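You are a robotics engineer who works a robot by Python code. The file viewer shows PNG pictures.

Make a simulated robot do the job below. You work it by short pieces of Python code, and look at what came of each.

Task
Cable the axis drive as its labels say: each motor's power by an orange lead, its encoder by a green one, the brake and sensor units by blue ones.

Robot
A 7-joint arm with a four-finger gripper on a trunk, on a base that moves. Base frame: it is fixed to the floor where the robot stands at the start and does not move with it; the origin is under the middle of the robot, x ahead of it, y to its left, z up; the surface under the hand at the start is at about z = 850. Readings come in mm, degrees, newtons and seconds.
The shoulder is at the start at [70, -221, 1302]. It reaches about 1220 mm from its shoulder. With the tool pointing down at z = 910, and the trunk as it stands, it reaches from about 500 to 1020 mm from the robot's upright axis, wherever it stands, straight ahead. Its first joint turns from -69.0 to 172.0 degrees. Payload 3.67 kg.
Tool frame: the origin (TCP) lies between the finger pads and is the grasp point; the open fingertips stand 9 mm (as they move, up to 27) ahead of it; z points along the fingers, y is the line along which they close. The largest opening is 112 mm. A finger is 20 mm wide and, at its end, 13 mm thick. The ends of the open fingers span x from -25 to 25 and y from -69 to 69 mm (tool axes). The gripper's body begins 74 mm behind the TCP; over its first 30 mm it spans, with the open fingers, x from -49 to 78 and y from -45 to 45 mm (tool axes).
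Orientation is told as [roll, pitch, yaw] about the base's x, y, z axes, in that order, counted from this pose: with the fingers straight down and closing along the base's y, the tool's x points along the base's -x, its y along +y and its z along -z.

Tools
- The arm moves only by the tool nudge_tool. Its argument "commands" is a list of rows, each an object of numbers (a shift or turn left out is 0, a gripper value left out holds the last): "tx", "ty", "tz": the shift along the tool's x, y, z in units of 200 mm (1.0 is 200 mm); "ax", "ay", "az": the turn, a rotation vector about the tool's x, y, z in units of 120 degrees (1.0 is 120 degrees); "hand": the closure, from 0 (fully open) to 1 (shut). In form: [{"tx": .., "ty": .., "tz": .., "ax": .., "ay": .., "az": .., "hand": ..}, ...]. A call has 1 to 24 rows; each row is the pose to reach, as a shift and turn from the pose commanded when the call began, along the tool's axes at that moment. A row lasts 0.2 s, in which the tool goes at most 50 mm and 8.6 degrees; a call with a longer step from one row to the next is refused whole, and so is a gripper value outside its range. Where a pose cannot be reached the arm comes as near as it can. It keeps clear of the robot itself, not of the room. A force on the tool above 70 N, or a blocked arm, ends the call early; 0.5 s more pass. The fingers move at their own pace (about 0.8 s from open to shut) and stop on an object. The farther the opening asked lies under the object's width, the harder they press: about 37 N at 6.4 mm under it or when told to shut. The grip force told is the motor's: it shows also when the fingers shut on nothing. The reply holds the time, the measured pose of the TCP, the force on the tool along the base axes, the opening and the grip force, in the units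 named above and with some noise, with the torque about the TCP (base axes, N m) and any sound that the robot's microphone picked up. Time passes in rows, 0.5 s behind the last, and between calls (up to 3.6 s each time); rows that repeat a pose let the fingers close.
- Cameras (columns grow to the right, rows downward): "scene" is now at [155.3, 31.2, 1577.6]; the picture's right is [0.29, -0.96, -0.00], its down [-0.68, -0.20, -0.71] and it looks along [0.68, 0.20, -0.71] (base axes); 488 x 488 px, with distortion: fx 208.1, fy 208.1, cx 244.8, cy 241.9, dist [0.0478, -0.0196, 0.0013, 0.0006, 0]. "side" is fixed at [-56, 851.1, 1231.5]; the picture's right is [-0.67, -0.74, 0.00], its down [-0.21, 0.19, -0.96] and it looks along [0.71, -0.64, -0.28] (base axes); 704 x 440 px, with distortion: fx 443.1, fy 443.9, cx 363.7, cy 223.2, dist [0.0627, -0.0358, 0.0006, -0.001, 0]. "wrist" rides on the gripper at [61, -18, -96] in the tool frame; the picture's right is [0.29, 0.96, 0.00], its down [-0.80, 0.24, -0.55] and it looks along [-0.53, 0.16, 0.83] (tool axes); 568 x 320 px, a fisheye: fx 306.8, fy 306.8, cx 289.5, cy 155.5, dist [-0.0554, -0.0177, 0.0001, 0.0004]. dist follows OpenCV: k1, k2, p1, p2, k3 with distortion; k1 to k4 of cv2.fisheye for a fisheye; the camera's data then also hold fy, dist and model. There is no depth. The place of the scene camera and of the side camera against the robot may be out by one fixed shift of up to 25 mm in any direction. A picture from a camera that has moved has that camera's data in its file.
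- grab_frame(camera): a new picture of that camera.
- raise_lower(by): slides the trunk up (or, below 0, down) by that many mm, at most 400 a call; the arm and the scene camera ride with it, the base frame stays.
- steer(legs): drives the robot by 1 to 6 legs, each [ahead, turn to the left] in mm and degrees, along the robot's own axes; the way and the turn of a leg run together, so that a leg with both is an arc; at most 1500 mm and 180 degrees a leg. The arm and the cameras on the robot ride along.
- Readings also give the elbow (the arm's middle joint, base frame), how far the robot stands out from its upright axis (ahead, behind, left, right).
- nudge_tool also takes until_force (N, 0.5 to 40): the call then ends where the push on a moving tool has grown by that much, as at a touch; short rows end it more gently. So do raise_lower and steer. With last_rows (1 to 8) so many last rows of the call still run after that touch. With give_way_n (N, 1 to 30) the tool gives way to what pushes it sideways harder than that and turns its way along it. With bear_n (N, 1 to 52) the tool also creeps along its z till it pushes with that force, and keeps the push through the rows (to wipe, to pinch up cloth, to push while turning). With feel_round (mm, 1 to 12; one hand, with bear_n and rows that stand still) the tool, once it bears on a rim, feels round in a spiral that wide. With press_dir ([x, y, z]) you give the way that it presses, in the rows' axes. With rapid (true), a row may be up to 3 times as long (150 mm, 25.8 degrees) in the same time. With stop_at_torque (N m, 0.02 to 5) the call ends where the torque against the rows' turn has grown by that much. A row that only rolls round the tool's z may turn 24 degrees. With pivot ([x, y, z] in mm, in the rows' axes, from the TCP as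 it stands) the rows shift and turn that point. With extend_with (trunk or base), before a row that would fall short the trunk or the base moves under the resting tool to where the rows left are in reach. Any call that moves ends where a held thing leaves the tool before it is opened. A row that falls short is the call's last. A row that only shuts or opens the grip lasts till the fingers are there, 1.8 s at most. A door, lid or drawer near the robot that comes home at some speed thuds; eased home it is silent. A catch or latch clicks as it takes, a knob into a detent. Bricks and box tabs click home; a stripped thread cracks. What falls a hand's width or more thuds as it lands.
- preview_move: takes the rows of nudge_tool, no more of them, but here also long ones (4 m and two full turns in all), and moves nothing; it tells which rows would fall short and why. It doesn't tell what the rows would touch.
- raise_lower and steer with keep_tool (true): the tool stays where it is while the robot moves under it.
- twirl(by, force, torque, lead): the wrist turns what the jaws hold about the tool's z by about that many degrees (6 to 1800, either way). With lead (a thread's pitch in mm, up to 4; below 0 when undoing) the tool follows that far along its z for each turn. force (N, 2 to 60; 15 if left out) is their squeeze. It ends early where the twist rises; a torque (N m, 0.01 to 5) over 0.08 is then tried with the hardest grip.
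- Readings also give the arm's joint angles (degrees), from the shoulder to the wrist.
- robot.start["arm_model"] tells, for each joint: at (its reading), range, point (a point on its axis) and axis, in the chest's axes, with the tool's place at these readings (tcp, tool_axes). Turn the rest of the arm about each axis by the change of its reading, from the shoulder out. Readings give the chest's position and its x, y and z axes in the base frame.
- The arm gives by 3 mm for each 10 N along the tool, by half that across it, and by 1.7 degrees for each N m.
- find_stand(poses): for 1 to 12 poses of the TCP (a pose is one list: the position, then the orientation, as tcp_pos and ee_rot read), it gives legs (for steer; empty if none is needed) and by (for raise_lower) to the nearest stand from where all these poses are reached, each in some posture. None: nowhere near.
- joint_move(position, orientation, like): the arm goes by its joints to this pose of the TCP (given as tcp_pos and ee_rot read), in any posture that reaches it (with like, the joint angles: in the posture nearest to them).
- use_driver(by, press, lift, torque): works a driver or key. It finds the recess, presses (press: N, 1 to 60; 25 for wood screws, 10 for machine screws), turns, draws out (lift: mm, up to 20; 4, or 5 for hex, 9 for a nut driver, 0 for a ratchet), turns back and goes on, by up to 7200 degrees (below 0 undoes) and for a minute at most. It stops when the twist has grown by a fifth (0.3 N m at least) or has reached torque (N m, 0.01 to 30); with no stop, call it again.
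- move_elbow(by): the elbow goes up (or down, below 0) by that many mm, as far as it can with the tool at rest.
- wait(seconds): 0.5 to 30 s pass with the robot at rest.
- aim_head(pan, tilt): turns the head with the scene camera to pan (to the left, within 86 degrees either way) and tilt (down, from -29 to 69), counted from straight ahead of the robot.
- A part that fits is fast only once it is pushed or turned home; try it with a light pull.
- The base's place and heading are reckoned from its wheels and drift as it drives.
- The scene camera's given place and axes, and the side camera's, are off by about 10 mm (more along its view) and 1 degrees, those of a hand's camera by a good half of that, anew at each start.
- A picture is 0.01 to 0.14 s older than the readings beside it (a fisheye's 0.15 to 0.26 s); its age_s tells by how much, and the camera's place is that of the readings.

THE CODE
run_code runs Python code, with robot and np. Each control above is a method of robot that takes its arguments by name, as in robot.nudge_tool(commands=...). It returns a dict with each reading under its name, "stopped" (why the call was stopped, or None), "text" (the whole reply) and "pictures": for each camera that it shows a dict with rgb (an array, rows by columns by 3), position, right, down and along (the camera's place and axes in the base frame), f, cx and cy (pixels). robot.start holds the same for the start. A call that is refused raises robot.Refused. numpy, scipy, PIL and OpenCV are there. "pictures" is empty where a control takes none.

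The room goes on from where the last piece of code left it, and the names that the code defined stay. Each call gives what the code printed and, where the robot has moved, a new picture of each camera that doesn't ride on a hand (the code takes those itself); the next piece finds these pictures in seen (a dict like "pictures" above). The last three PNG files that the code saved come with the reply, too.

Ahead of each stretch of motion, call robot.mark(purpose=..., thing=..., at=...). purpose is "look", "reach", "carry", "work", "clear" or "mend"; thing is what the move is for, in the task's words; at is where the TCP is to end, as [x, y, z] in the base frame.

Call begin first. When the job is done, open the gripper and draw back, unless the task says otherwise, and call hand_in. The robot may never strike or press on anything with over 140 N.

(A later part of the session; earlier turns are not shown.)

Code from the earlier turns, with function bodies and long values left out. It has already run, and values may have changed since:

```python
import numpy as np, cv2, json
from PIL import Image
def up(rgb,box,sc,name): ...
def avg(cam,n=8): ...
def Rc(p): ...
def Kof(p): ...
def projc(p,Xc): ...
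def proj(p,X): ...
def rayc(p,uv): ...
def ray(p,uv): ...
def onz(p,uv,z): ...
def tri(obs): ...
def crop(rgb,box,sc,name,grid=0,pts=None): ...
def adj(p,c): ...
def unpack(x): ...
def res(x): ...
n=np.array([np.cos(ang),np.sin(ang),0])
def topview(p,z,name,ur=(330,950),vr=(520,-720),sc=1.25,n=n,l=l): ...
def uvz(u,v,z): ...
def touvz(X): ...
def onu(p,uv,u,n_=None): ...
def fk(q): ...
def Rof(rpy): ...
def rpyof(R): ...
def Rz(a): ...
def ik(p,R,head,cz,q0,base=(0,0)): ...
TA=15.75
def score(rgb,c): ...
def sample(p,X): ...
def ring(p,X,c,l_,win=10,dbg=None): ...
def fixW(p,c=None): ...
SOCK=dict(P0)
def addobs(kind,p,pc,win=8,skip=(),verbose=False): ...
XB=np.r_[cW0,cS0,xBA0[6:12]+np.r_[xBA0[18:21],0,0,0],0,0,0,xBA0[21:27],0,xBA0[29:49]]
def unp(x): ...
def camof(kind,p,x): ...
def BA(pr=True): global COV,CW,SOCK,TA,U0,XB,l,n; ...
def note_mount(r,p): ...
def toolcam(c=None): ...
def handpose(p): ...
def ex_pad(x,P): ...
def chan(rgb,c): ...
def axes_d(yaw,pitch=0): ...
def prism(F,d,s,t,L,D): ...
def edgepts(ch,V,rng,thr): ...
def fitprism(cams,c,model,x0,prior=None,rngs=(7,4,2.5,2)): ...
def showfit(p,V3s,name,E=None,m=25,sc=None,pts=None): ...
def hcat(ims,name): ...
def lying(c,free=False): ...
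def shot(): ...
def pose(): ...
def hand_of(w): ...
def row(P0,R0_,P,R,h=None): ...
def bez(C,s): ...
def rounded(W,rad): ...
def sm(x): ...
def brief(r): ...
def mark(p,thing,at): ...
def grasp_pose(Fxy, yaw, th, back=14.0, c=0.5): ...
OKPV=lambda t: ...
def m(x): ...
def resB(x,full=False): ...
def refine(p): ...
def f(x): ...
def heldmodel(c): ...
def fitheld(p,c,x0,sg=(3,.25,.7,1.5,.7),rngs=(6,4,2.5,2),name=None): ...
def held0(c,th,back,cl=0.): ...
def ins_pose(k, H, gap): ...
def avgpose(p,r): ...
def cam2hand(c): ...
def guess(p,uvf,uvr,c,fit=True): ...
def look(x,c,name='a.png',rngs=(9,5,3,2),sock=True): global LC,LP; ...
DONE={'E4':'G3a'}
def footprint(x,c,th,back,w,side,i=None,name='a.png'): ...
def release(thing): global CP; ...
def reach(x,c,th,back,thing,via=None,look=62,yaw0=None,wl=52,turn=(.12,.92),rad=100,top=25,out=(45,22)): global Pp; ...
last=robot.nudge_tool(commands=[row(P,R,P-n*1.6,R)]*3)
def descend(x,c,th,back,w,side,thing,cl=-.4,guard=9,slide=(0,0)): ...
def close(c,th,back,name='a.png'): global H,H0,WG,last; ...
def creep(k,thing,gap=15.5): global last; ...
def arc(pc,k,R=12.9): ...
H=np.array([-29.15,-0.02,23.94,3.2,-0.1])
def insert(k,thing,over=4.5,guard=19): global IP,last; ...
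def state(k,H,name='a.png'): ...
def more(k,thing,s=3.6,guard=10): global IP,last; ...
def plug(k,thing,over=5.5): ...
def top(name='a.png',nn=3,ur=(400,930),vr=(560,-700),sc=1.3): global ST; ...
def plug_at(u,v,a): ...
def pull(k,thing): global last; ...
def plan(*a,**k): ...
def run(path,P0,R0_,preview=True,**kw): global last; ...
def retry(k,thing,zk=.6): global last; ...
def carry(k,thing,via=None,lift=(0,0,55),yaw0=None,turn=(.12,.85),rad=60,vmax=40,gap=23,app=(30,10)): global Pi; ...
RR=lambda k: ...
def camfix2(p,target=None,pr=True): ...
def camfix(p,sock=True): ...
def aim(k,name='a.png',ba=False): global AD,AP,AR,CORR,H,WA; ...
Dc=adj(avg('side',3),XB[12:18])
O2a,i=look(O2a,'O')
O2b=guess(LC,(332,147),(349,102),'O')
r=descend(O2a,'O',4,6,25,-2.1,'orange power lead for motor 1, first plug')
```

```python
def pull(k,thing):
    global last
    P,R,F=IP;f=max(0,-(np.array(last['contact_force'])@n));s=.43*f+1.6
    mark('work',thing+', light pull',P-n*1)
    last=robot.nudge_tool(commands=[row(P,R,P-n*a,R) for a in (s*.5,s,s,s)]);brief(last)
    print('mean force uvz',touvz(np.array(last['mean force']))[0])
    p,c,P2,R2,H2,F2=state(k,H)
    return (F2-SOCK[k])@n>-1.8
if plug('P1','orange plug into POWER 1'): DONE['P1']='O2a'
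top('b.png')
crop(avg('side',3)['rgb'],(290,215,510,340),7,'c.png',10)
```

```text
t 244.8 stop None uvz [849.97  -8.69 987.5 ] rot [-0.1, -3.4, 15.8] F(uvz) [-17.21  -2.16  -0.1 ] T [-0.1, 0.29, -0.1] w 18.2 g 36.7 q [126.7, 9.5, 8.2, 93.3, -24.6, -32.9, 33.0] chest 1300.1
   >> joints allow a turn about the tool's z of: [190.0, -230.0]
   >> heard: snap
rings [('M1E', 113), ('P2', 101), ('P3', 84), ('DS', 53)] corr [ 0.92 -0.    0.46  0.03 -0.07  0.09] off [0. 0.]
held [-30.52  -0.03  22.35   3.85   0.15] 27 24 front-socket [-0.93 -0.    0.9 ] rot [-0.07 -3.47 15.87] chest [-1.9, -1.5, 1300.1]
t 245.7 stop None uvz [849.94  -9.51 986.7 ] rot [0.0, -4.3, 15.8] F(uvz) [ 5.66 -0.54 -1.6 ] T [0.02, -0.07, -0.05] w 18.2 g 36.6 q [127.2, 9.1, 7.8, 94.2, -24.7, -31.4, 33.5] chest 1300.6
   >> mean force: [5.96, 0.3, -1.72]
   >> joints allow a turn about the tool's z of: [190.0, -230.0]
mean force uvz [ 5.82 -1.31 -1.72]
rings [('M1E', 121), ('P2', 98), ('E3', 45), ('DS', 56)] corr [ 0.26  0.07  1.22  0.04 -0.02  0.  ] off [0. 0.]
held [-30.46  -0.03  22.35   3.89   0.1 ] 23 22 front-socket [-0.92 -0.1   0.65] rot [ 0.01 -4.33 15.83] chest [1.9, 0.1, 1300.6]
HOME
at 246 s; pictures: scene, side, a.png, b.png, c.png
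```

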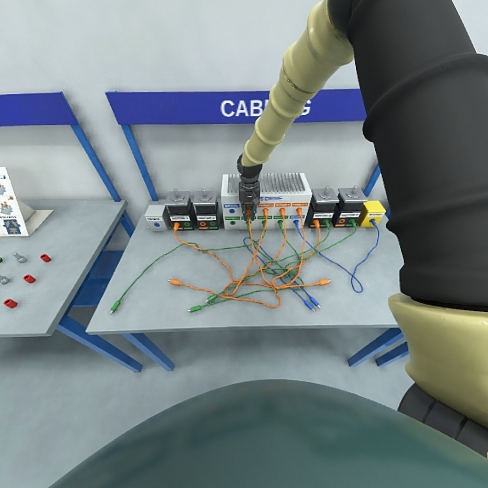

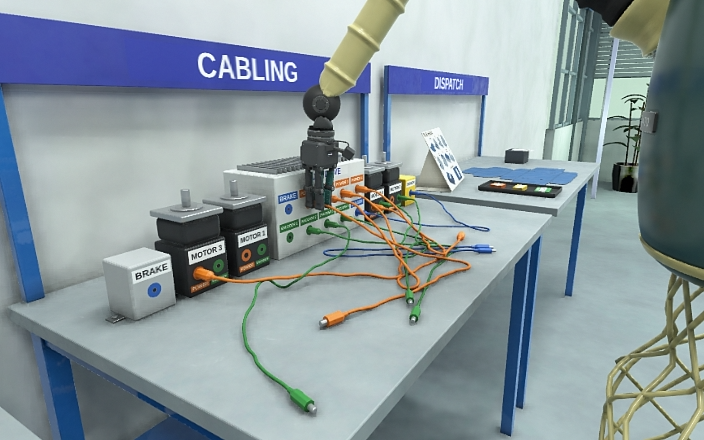

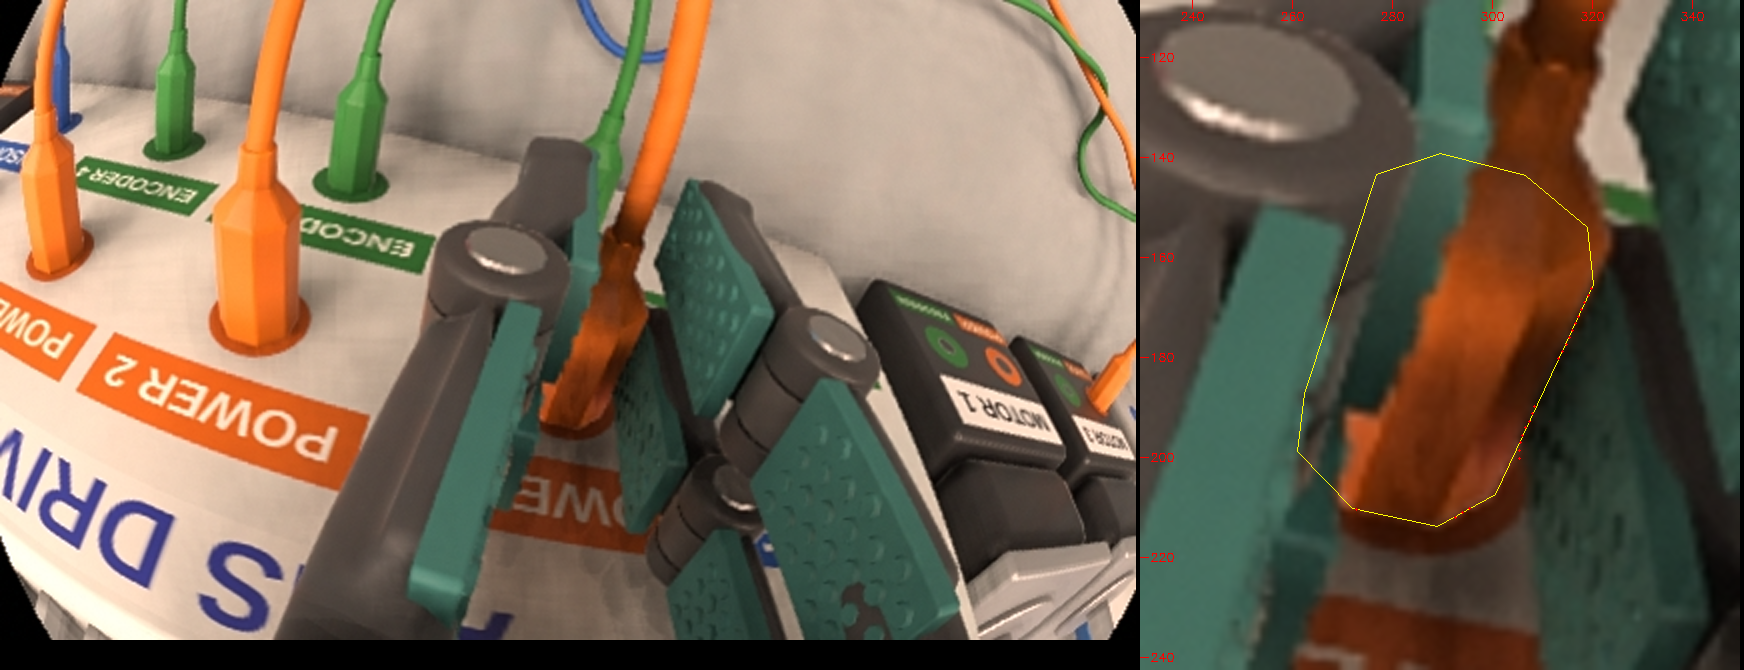

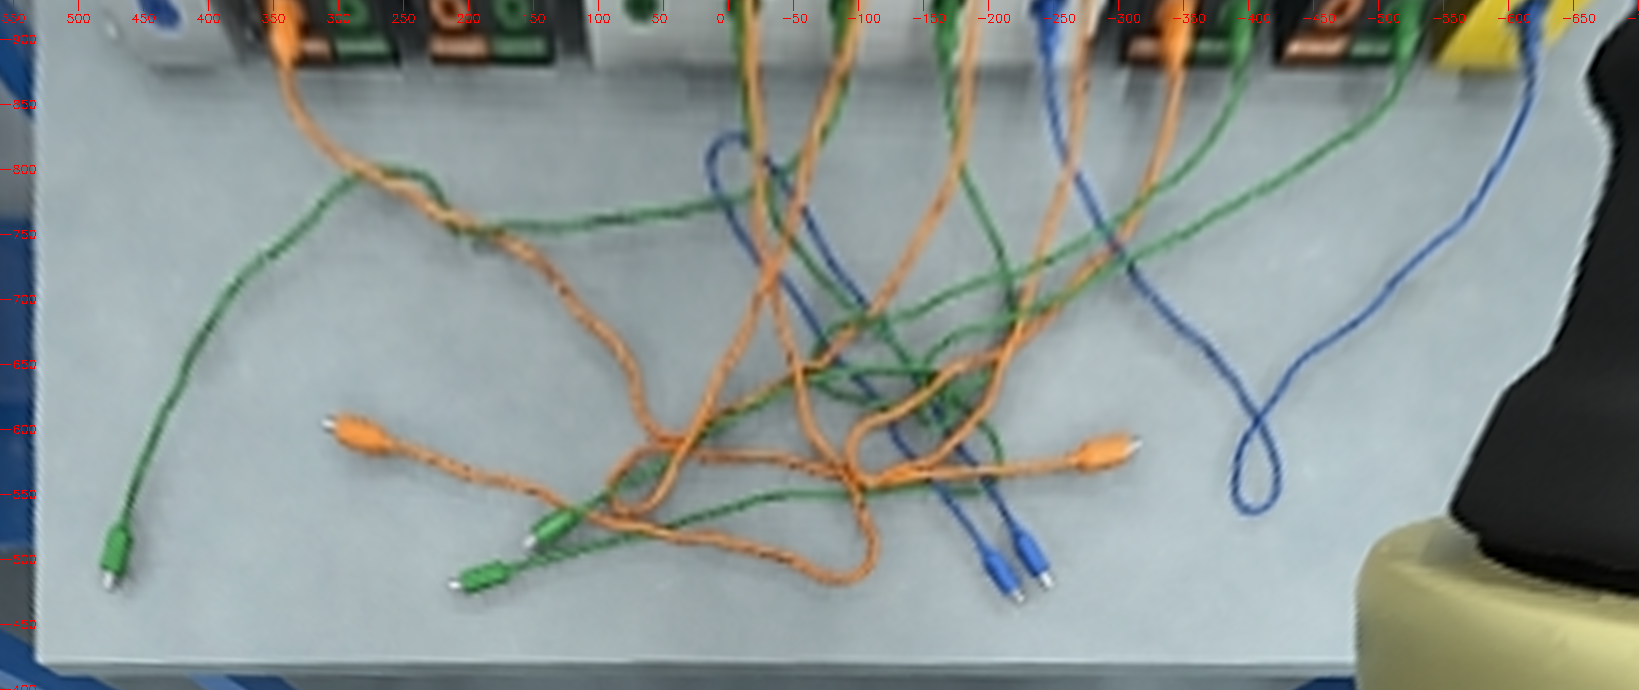

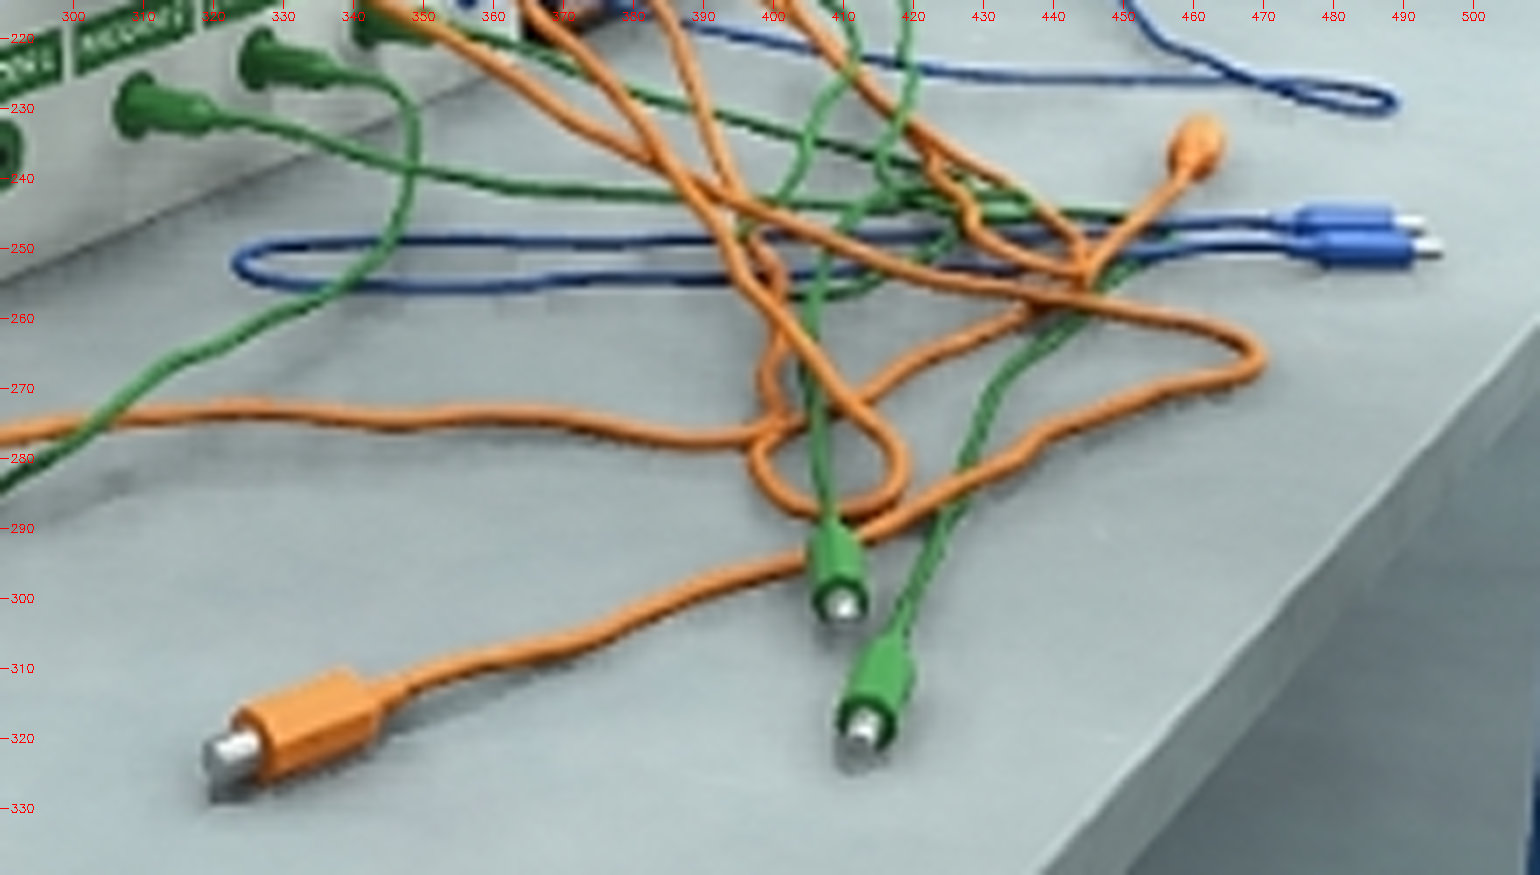

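```python
release('orange plug in POWER 1')
reach(O2b,'O',9,9,'orange power lead for motor 1, second plug',out=(70,20),top=40,turn=(.12,.95))
O2b,i=look(O2b,'O');footprint(O2b,'O',9,9,27,0)
```

```text
t 248.3 stop None uvz [ 841.65   -8.34 1013.6 ] rot [0.1, -4.2, 15.9] F(uvz) [0.36 0.94 0.6 ] T [0.02, 0.03, 0.02] w 29.5 g 0.0 q [130.0, 9.1, 7.8, 95.9, -24.2, -32.6, 33.3] chest 1299.7
   >> joints allow a turn about the tool's z of: [180.0, -230.0]
t 251.6 stop None uvz [588.72 262.29 941.7 ] rot [-0.2, -8.9, 91.7] F(uvz) [0.84 0.39 0.  ] T [-0.01, -0.01, 0.0] w 52.3 g 0.0 q [127.0, -7.5, 28.1, 110.0, -48.2, -17.0, 7.9] chest 1299.2
   >> joints allow a turn about the tool's z of: [110.0, -200.0]
rings [('UB', 144)] corr [-0.03 -0.3  -0.47 -0.04  0.02 -0.01] off [0. 0.]
plug [599.51 298.4 ] 72.6 moved [ 0.84 -0.02 -3.28] 98 91
at 252 s; pictures: scene, side, a.png
```

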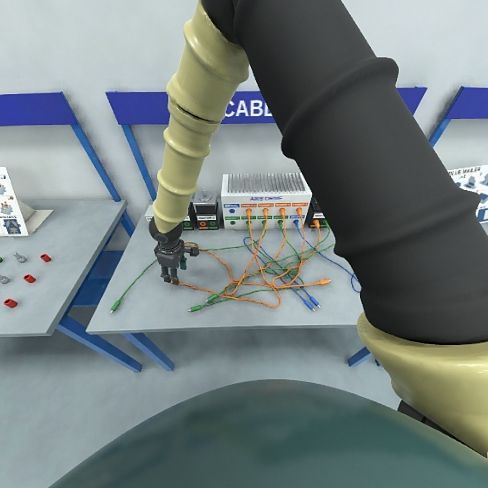

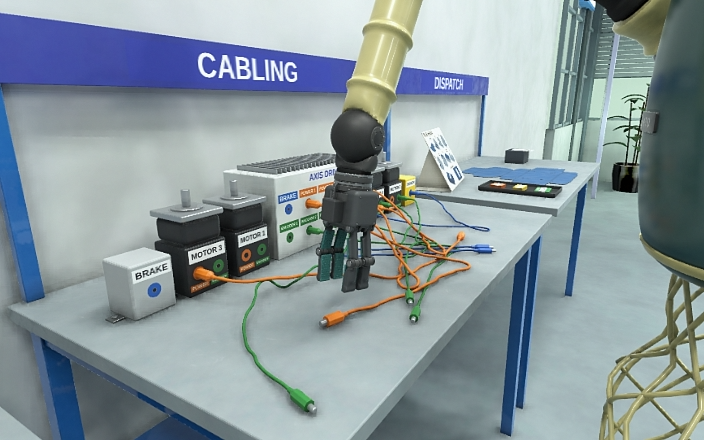

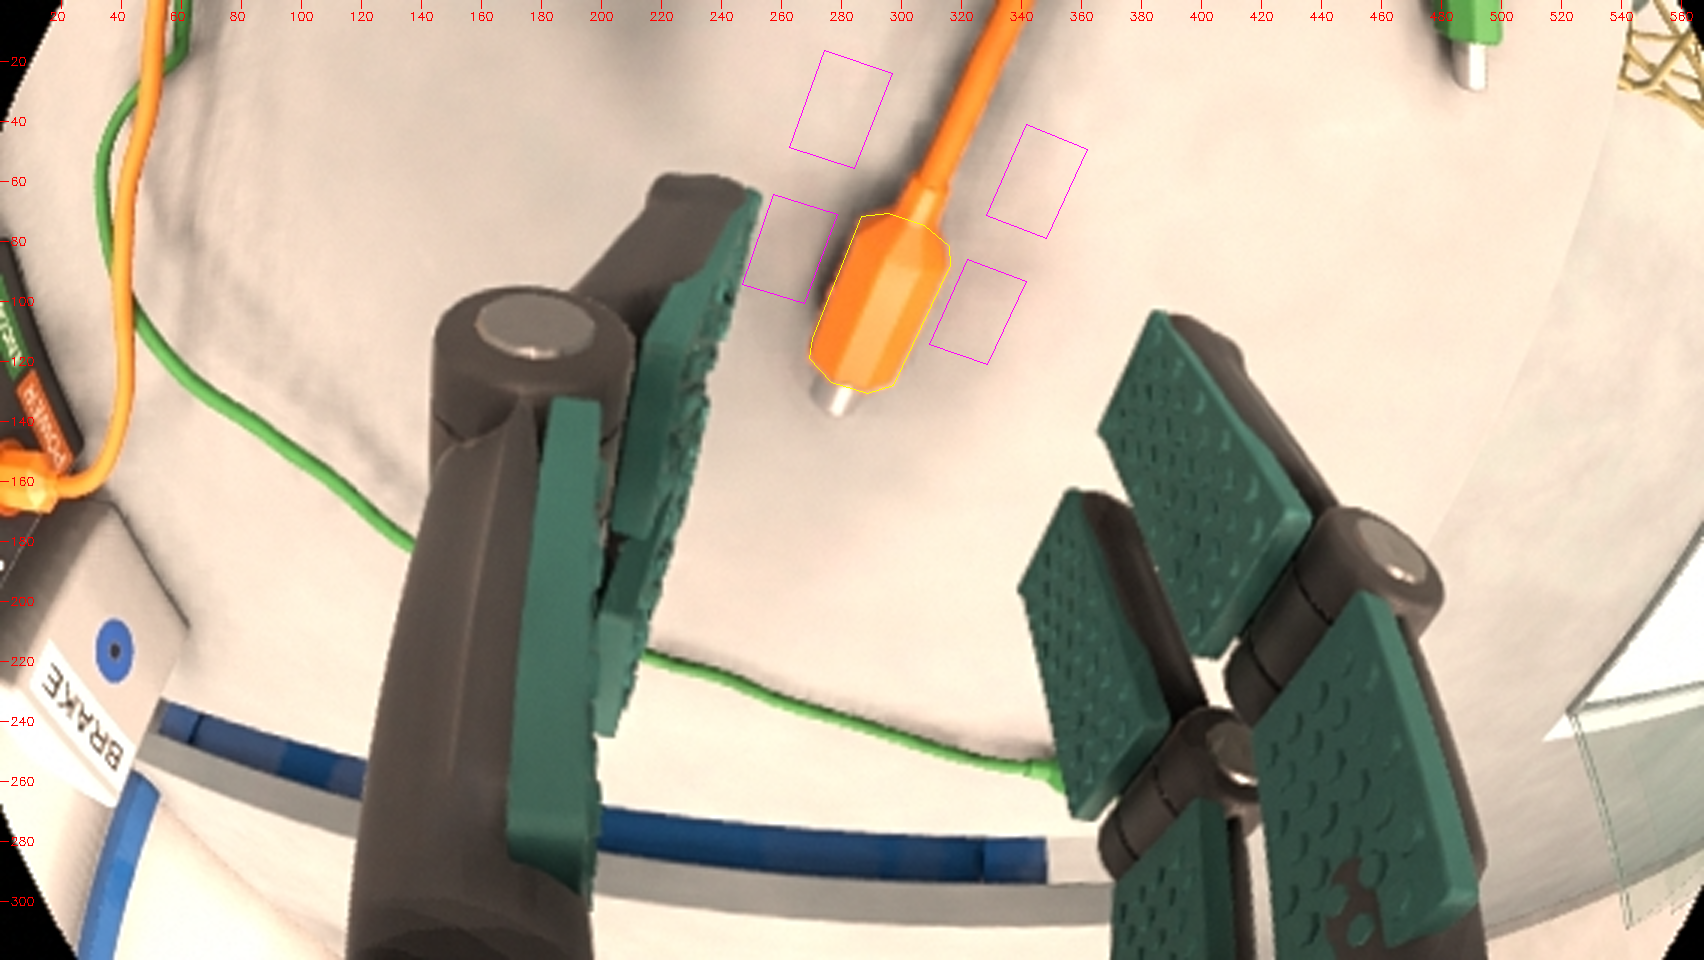

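```python
r=descend(O2b,'O',9,9,27,0,'orange power lead for motor 1, second plug')
if not r['stopped'] and close('O',9,9,'b.png'):
    carry('M1P','orange power lead to MOTOR 1 POWER',lift=(25,-5,40),via=[uvz(710,215,930)],app=(30,7),turn=(.08,.8),rad=60,vmax=30)
    aim('M1P')
```

```text
t 254.6 stop None uvz [590.17 261.16 881.3 ] rot [0.1, -8.8, 88.0] F(uvz) [-0.12 -0.07  0.2 ] T [-0.02, 0.0, 0.01] w 27.3 g 0.0 q [122.6, -12.6, 23.4, 107.6, -47.0, -11.2, 11.5] chest 1298.9
   >> joints allow a turn about the tool's z of: [120.0, -200.0]
z err 0.7264778416873696
t 255.2 stop None uvz [589.91 261.34 881.2 ] rot [0.2, -9.2, 88.0] F(uvz) [0.03 0.1  1.1 ] T [-0.01, -0.02, -0.01] w 18.6 g 36.2 q [122.6, -12.6, 23.4, 107.8, -47.0, -10.7, 11.6] chest 1299.0
   >> mean force: [0.14, -0.24, 0.14]
   >> joints allow a turn about the tool's z of: [120.0, -200.0]
held [-33.58  -0.19  27.86   9.22  -0.07] expected [-34.09   0.    27.55   9.     0.  ] 45 45
t 258.7 stop None uvz [821.92 205.09 917.9 ] rot [-0.5, -9.6, 15.9] F(uvz) [ 0.12  0.07 -1.  ] T [0.0, 0.03, 0.01] w 18.9 g 36.7 q [119.1, -11.8, 9.9, 85.0, -18.5, -26.7, 46.3] chest 1300.5
   >> joints allow a turn about the tool's z of: [90.0, -250.0]
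rings [('UB', 144), ('M1P', 56), ('M1E', 85), ('DB', 84), ('E1', 138)] corr [-0.69  0.09  0.26 -0.    0.01 -0.01] off [-0.09 -0.22]
held [-33.37  -0.02  27.65   8.68   0.16] change [ 0.2   0.17 -0.22 -0.54  0.23] 34 29
to go (u,v,z) [24.37 -0.43 -2.37] rot [-0.5  -9.56 15.89] want [ 0.   -8.68 15.41]
at 259 s; pictures: scene, side, b.png, a.png
```

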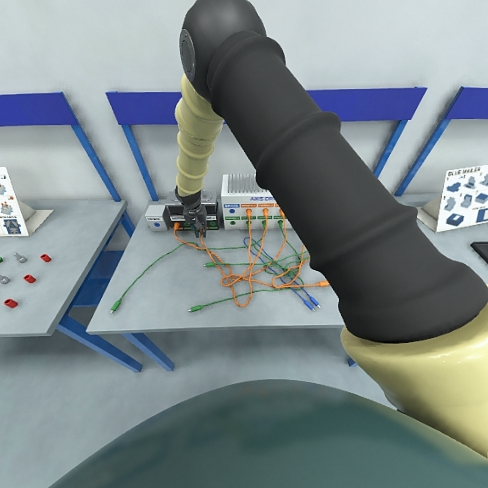

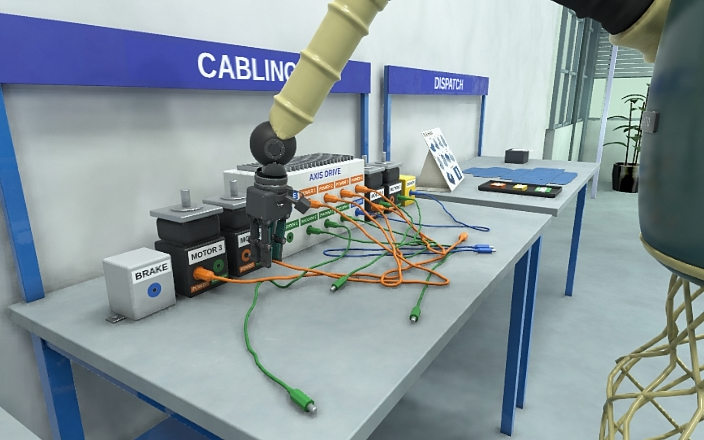

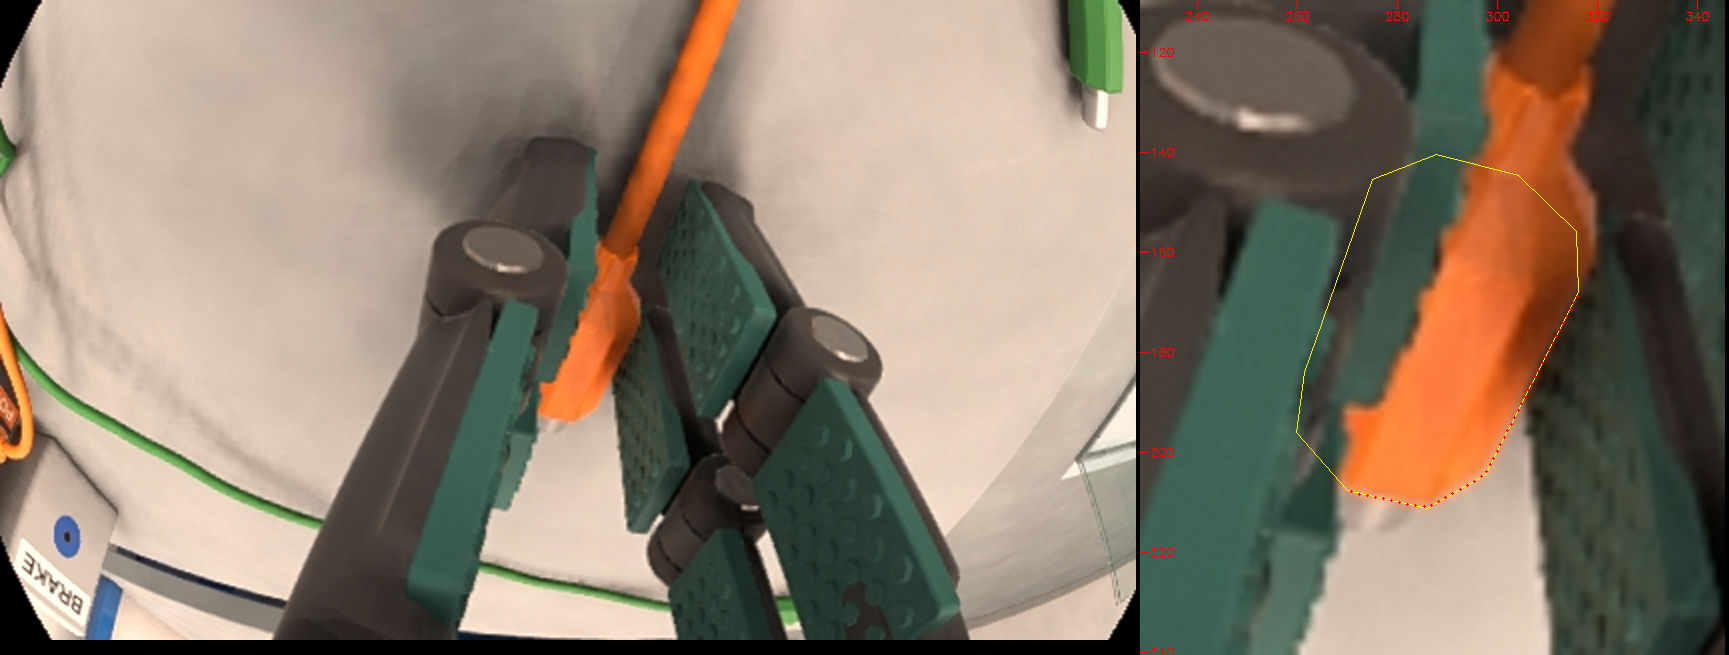

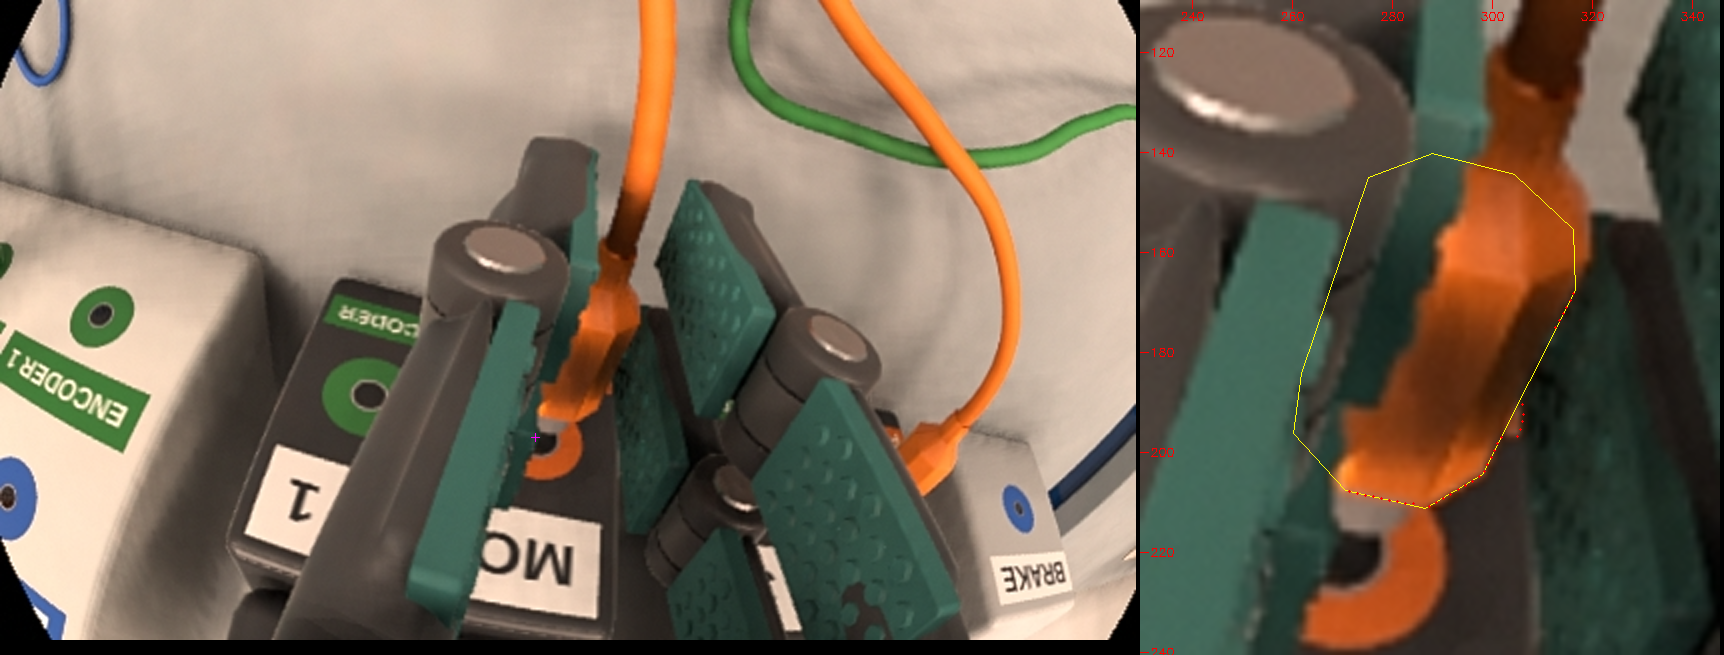

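```python
if plug('M1P','orange plug into MOTOR 1 POWER'): DONE['M1P']='O2b'
top('b.png')
crop(avg('side',3)['rgb'],(290,215,510,340),7,'c.png',10)
```

```text
t 262.6 stop stopped in row 14: the force on the tool changed by as much as was asked; the commanded pose now lies on the row's line, as far along as the tool got uvz [845.08 204.76 917.3 ] rot [-0.6, -9.1, 15.6] F(uvz) [-6.41  0.85  2.2 ] T [0.01, -0.03, 0.0] w 18.9 g 36.3 q [117.2, -10.5, 9.9, 80.7, -18.2, -29.7, 44.7] chest 1300.5
   >> joints allow a turn about the tool's z of: [150.0, -240.0]
   >> heard: snap
   >> stopped in row 14: the force on the tool changed by as much as was asked; the commanded pose now lies on the row's line, as far along as the tool got
rings [('UB', 140), ('E1', 110)] corr [-0.44 -0.25  0.23  0.01  0.01 -0.05] off [0. 0.]
held [-33.38  -0.02  27.67   8.44   0.38] 33 31 front-socket [-1.1  -0.34  0.72] rot [-0.52 -9.01 15.53] chest [1.1, 0.1, 1300.5]
t 263.4 stop None uvz [844.85 205.03 916.6 ] rot [-0.1, -9.8, 15.5] F(uvz) [5.85 0.86 2.5 ] T [0.06, -0.16, 0.05] w 18.9 g 36.5 q [117.6, -10.7, 9.7, 81.6, -18.3, -28.1, 45.0] chest 1299.6
   >> mean force: [5.16, 2.63, 1.13]
   >> joints allow a turn about the tool's z of: [150.0, -250.0]
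mean force uvz [5.68 1.15 1.13]
rings [('UB', 144), ('M1P', 41), ('M1E', 104), ('E1', 144)] corr [ 0.01 -0.1   0.35 -0.03 -0.01 -0.03] off [0. 0.]
held [-33.33   0.02  27.6    8.61   0.28] 27 25 front-socket [-1.53  0.08  1.09] rot [-0.14 -9.76 15.5 ] chest [2.1, -0.1, 1299.6]
HOME
at 263 s; pictures: scene, side, a.png, b.png, c.png
```

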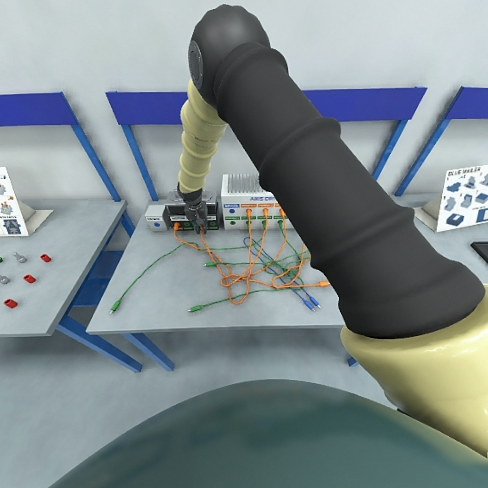

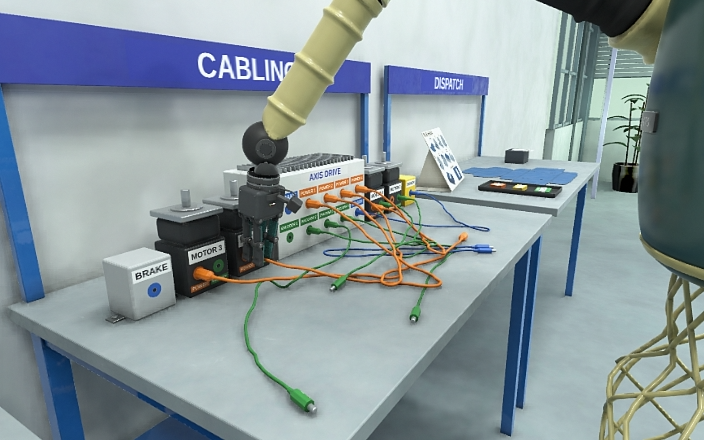

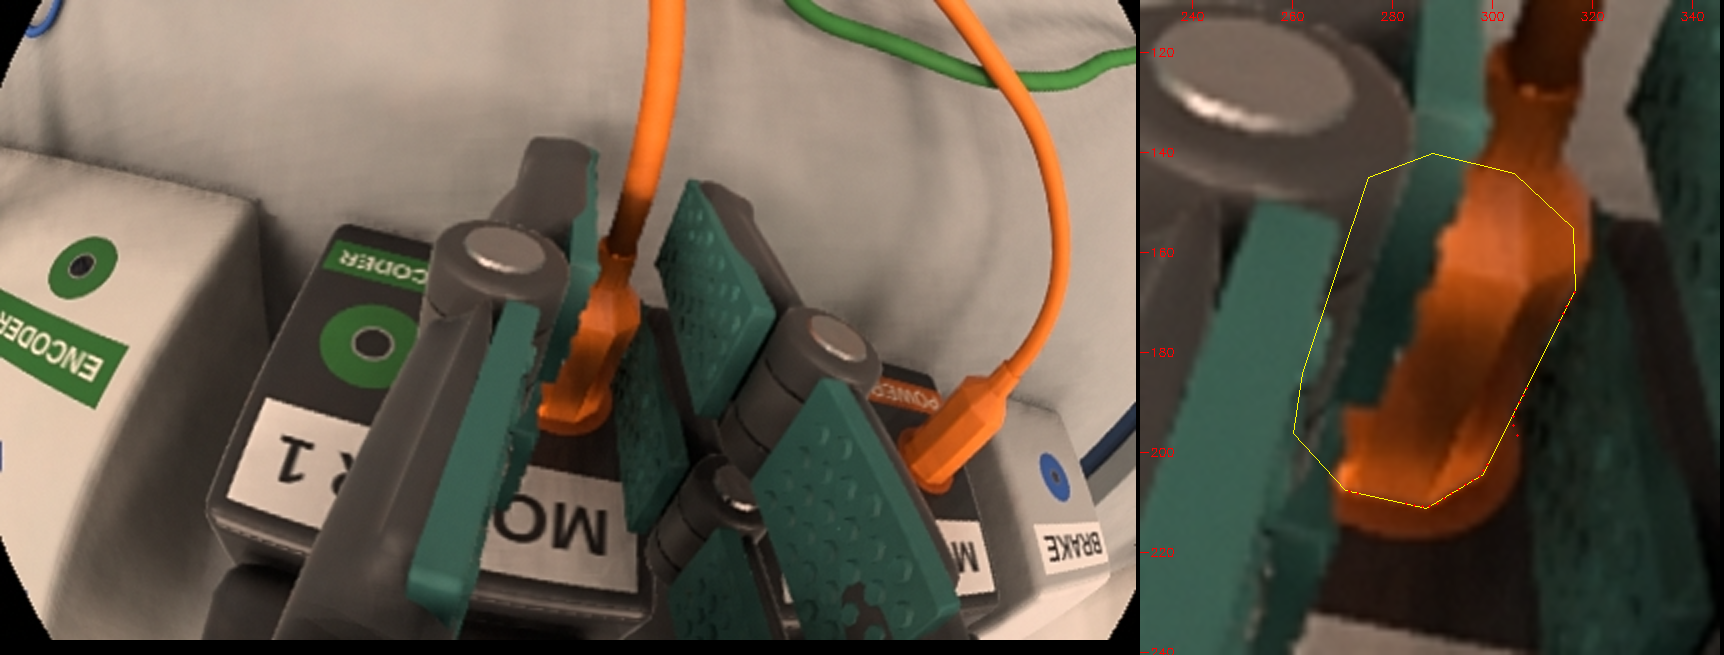

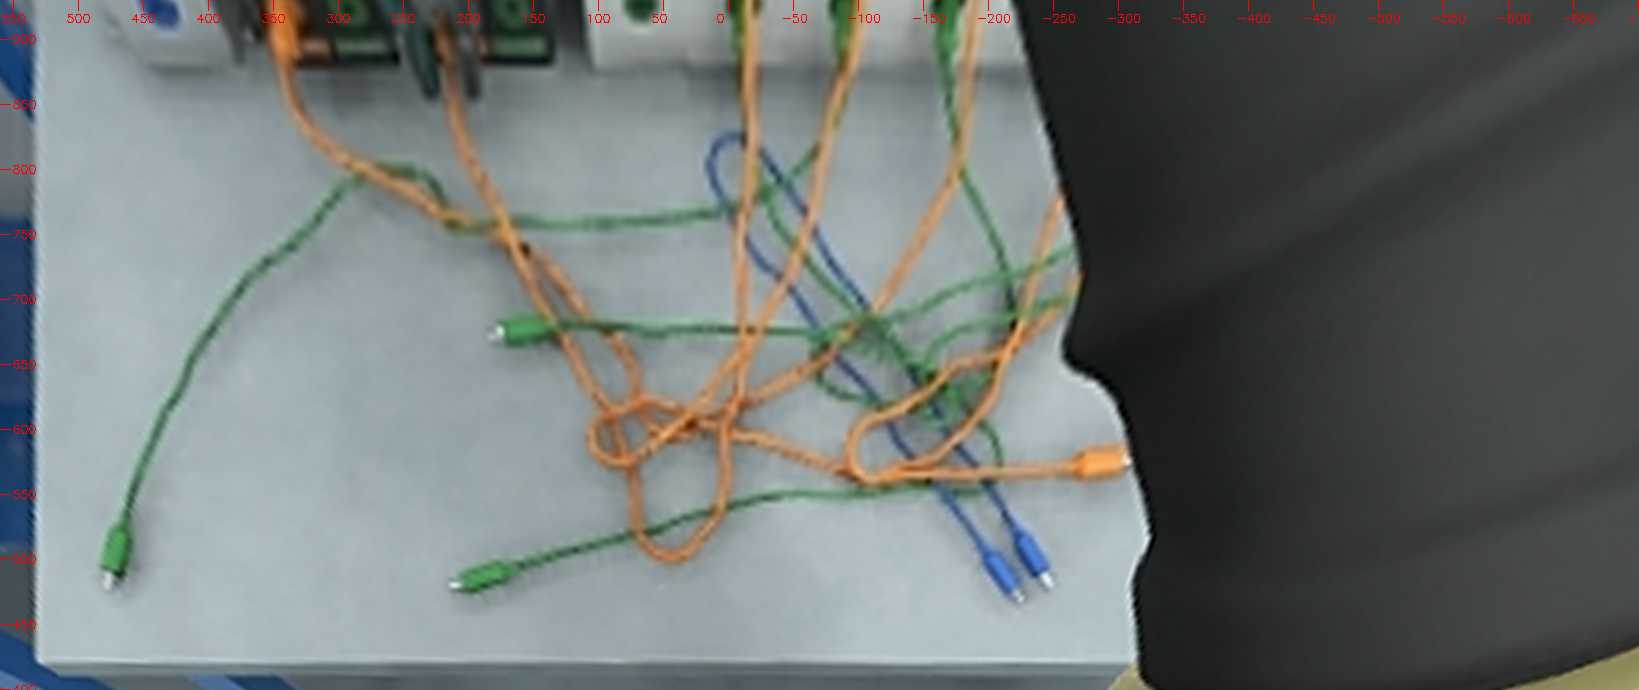

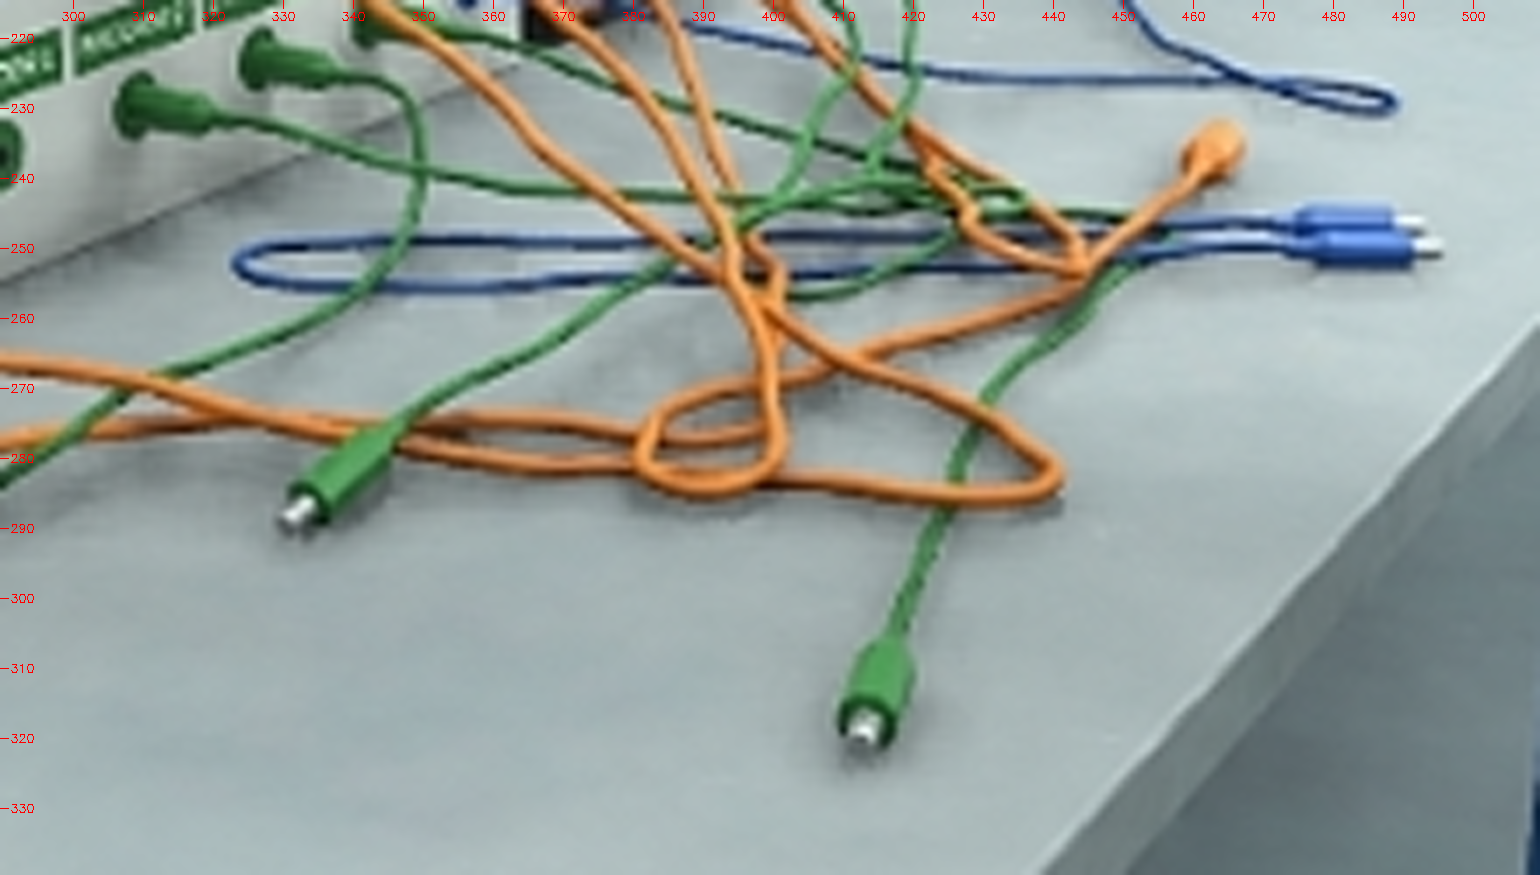

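```python
r=release('orange plug in MOTOR 1 POWER')
_=top('b.png')
p=avg('side',3);Image.fromarray(p['rgb']).resize((1408,880),Image.LANCZOS).save('c.png')
p=shot();Image.fromarray(p['rgb']).resize((1136,640),Image.LANCZOS).save('a.png')
print(touvz(last['tcp_pos']),last['ee_rot'],last['joints'] if 'joints' in last else last.keys())
```

```text
t 265.7 stop None uvz [835.87 204.11 940.7 ] rot [-0.5, -9.2, 15.7] F(uvz) [-0.77 -0.51 -0.3 ] T [-0.03, 0.05, 0.01] w 29.6 g 0.1 q [120.2, -10.7, 10.4, 83.5, -17.7, -29.6, 44.6] chest 1299.6
   >> joints allow a turn about the tool's z of: [90.0, -250.0]
[[835.87 204.11 940.7 ]] [-0.5, -9.2, 15.7] dict_keys(['stopped', 'text', 'time', 'tcp_pos', 'ee_rot', 'contact_force', 'torque', 'width', 'grasp_force', 'joint angles', 'elbow', "joints allow a turn about the tool's z of", 'trunk travel left (down, up)', 'robot x, y, heading', 'stands out', 'chest position', 'chest axes', 'head pan, tilt', 'pictures'])
at 266 s; pictures: scene, side, b.png, c.png, a.png
```

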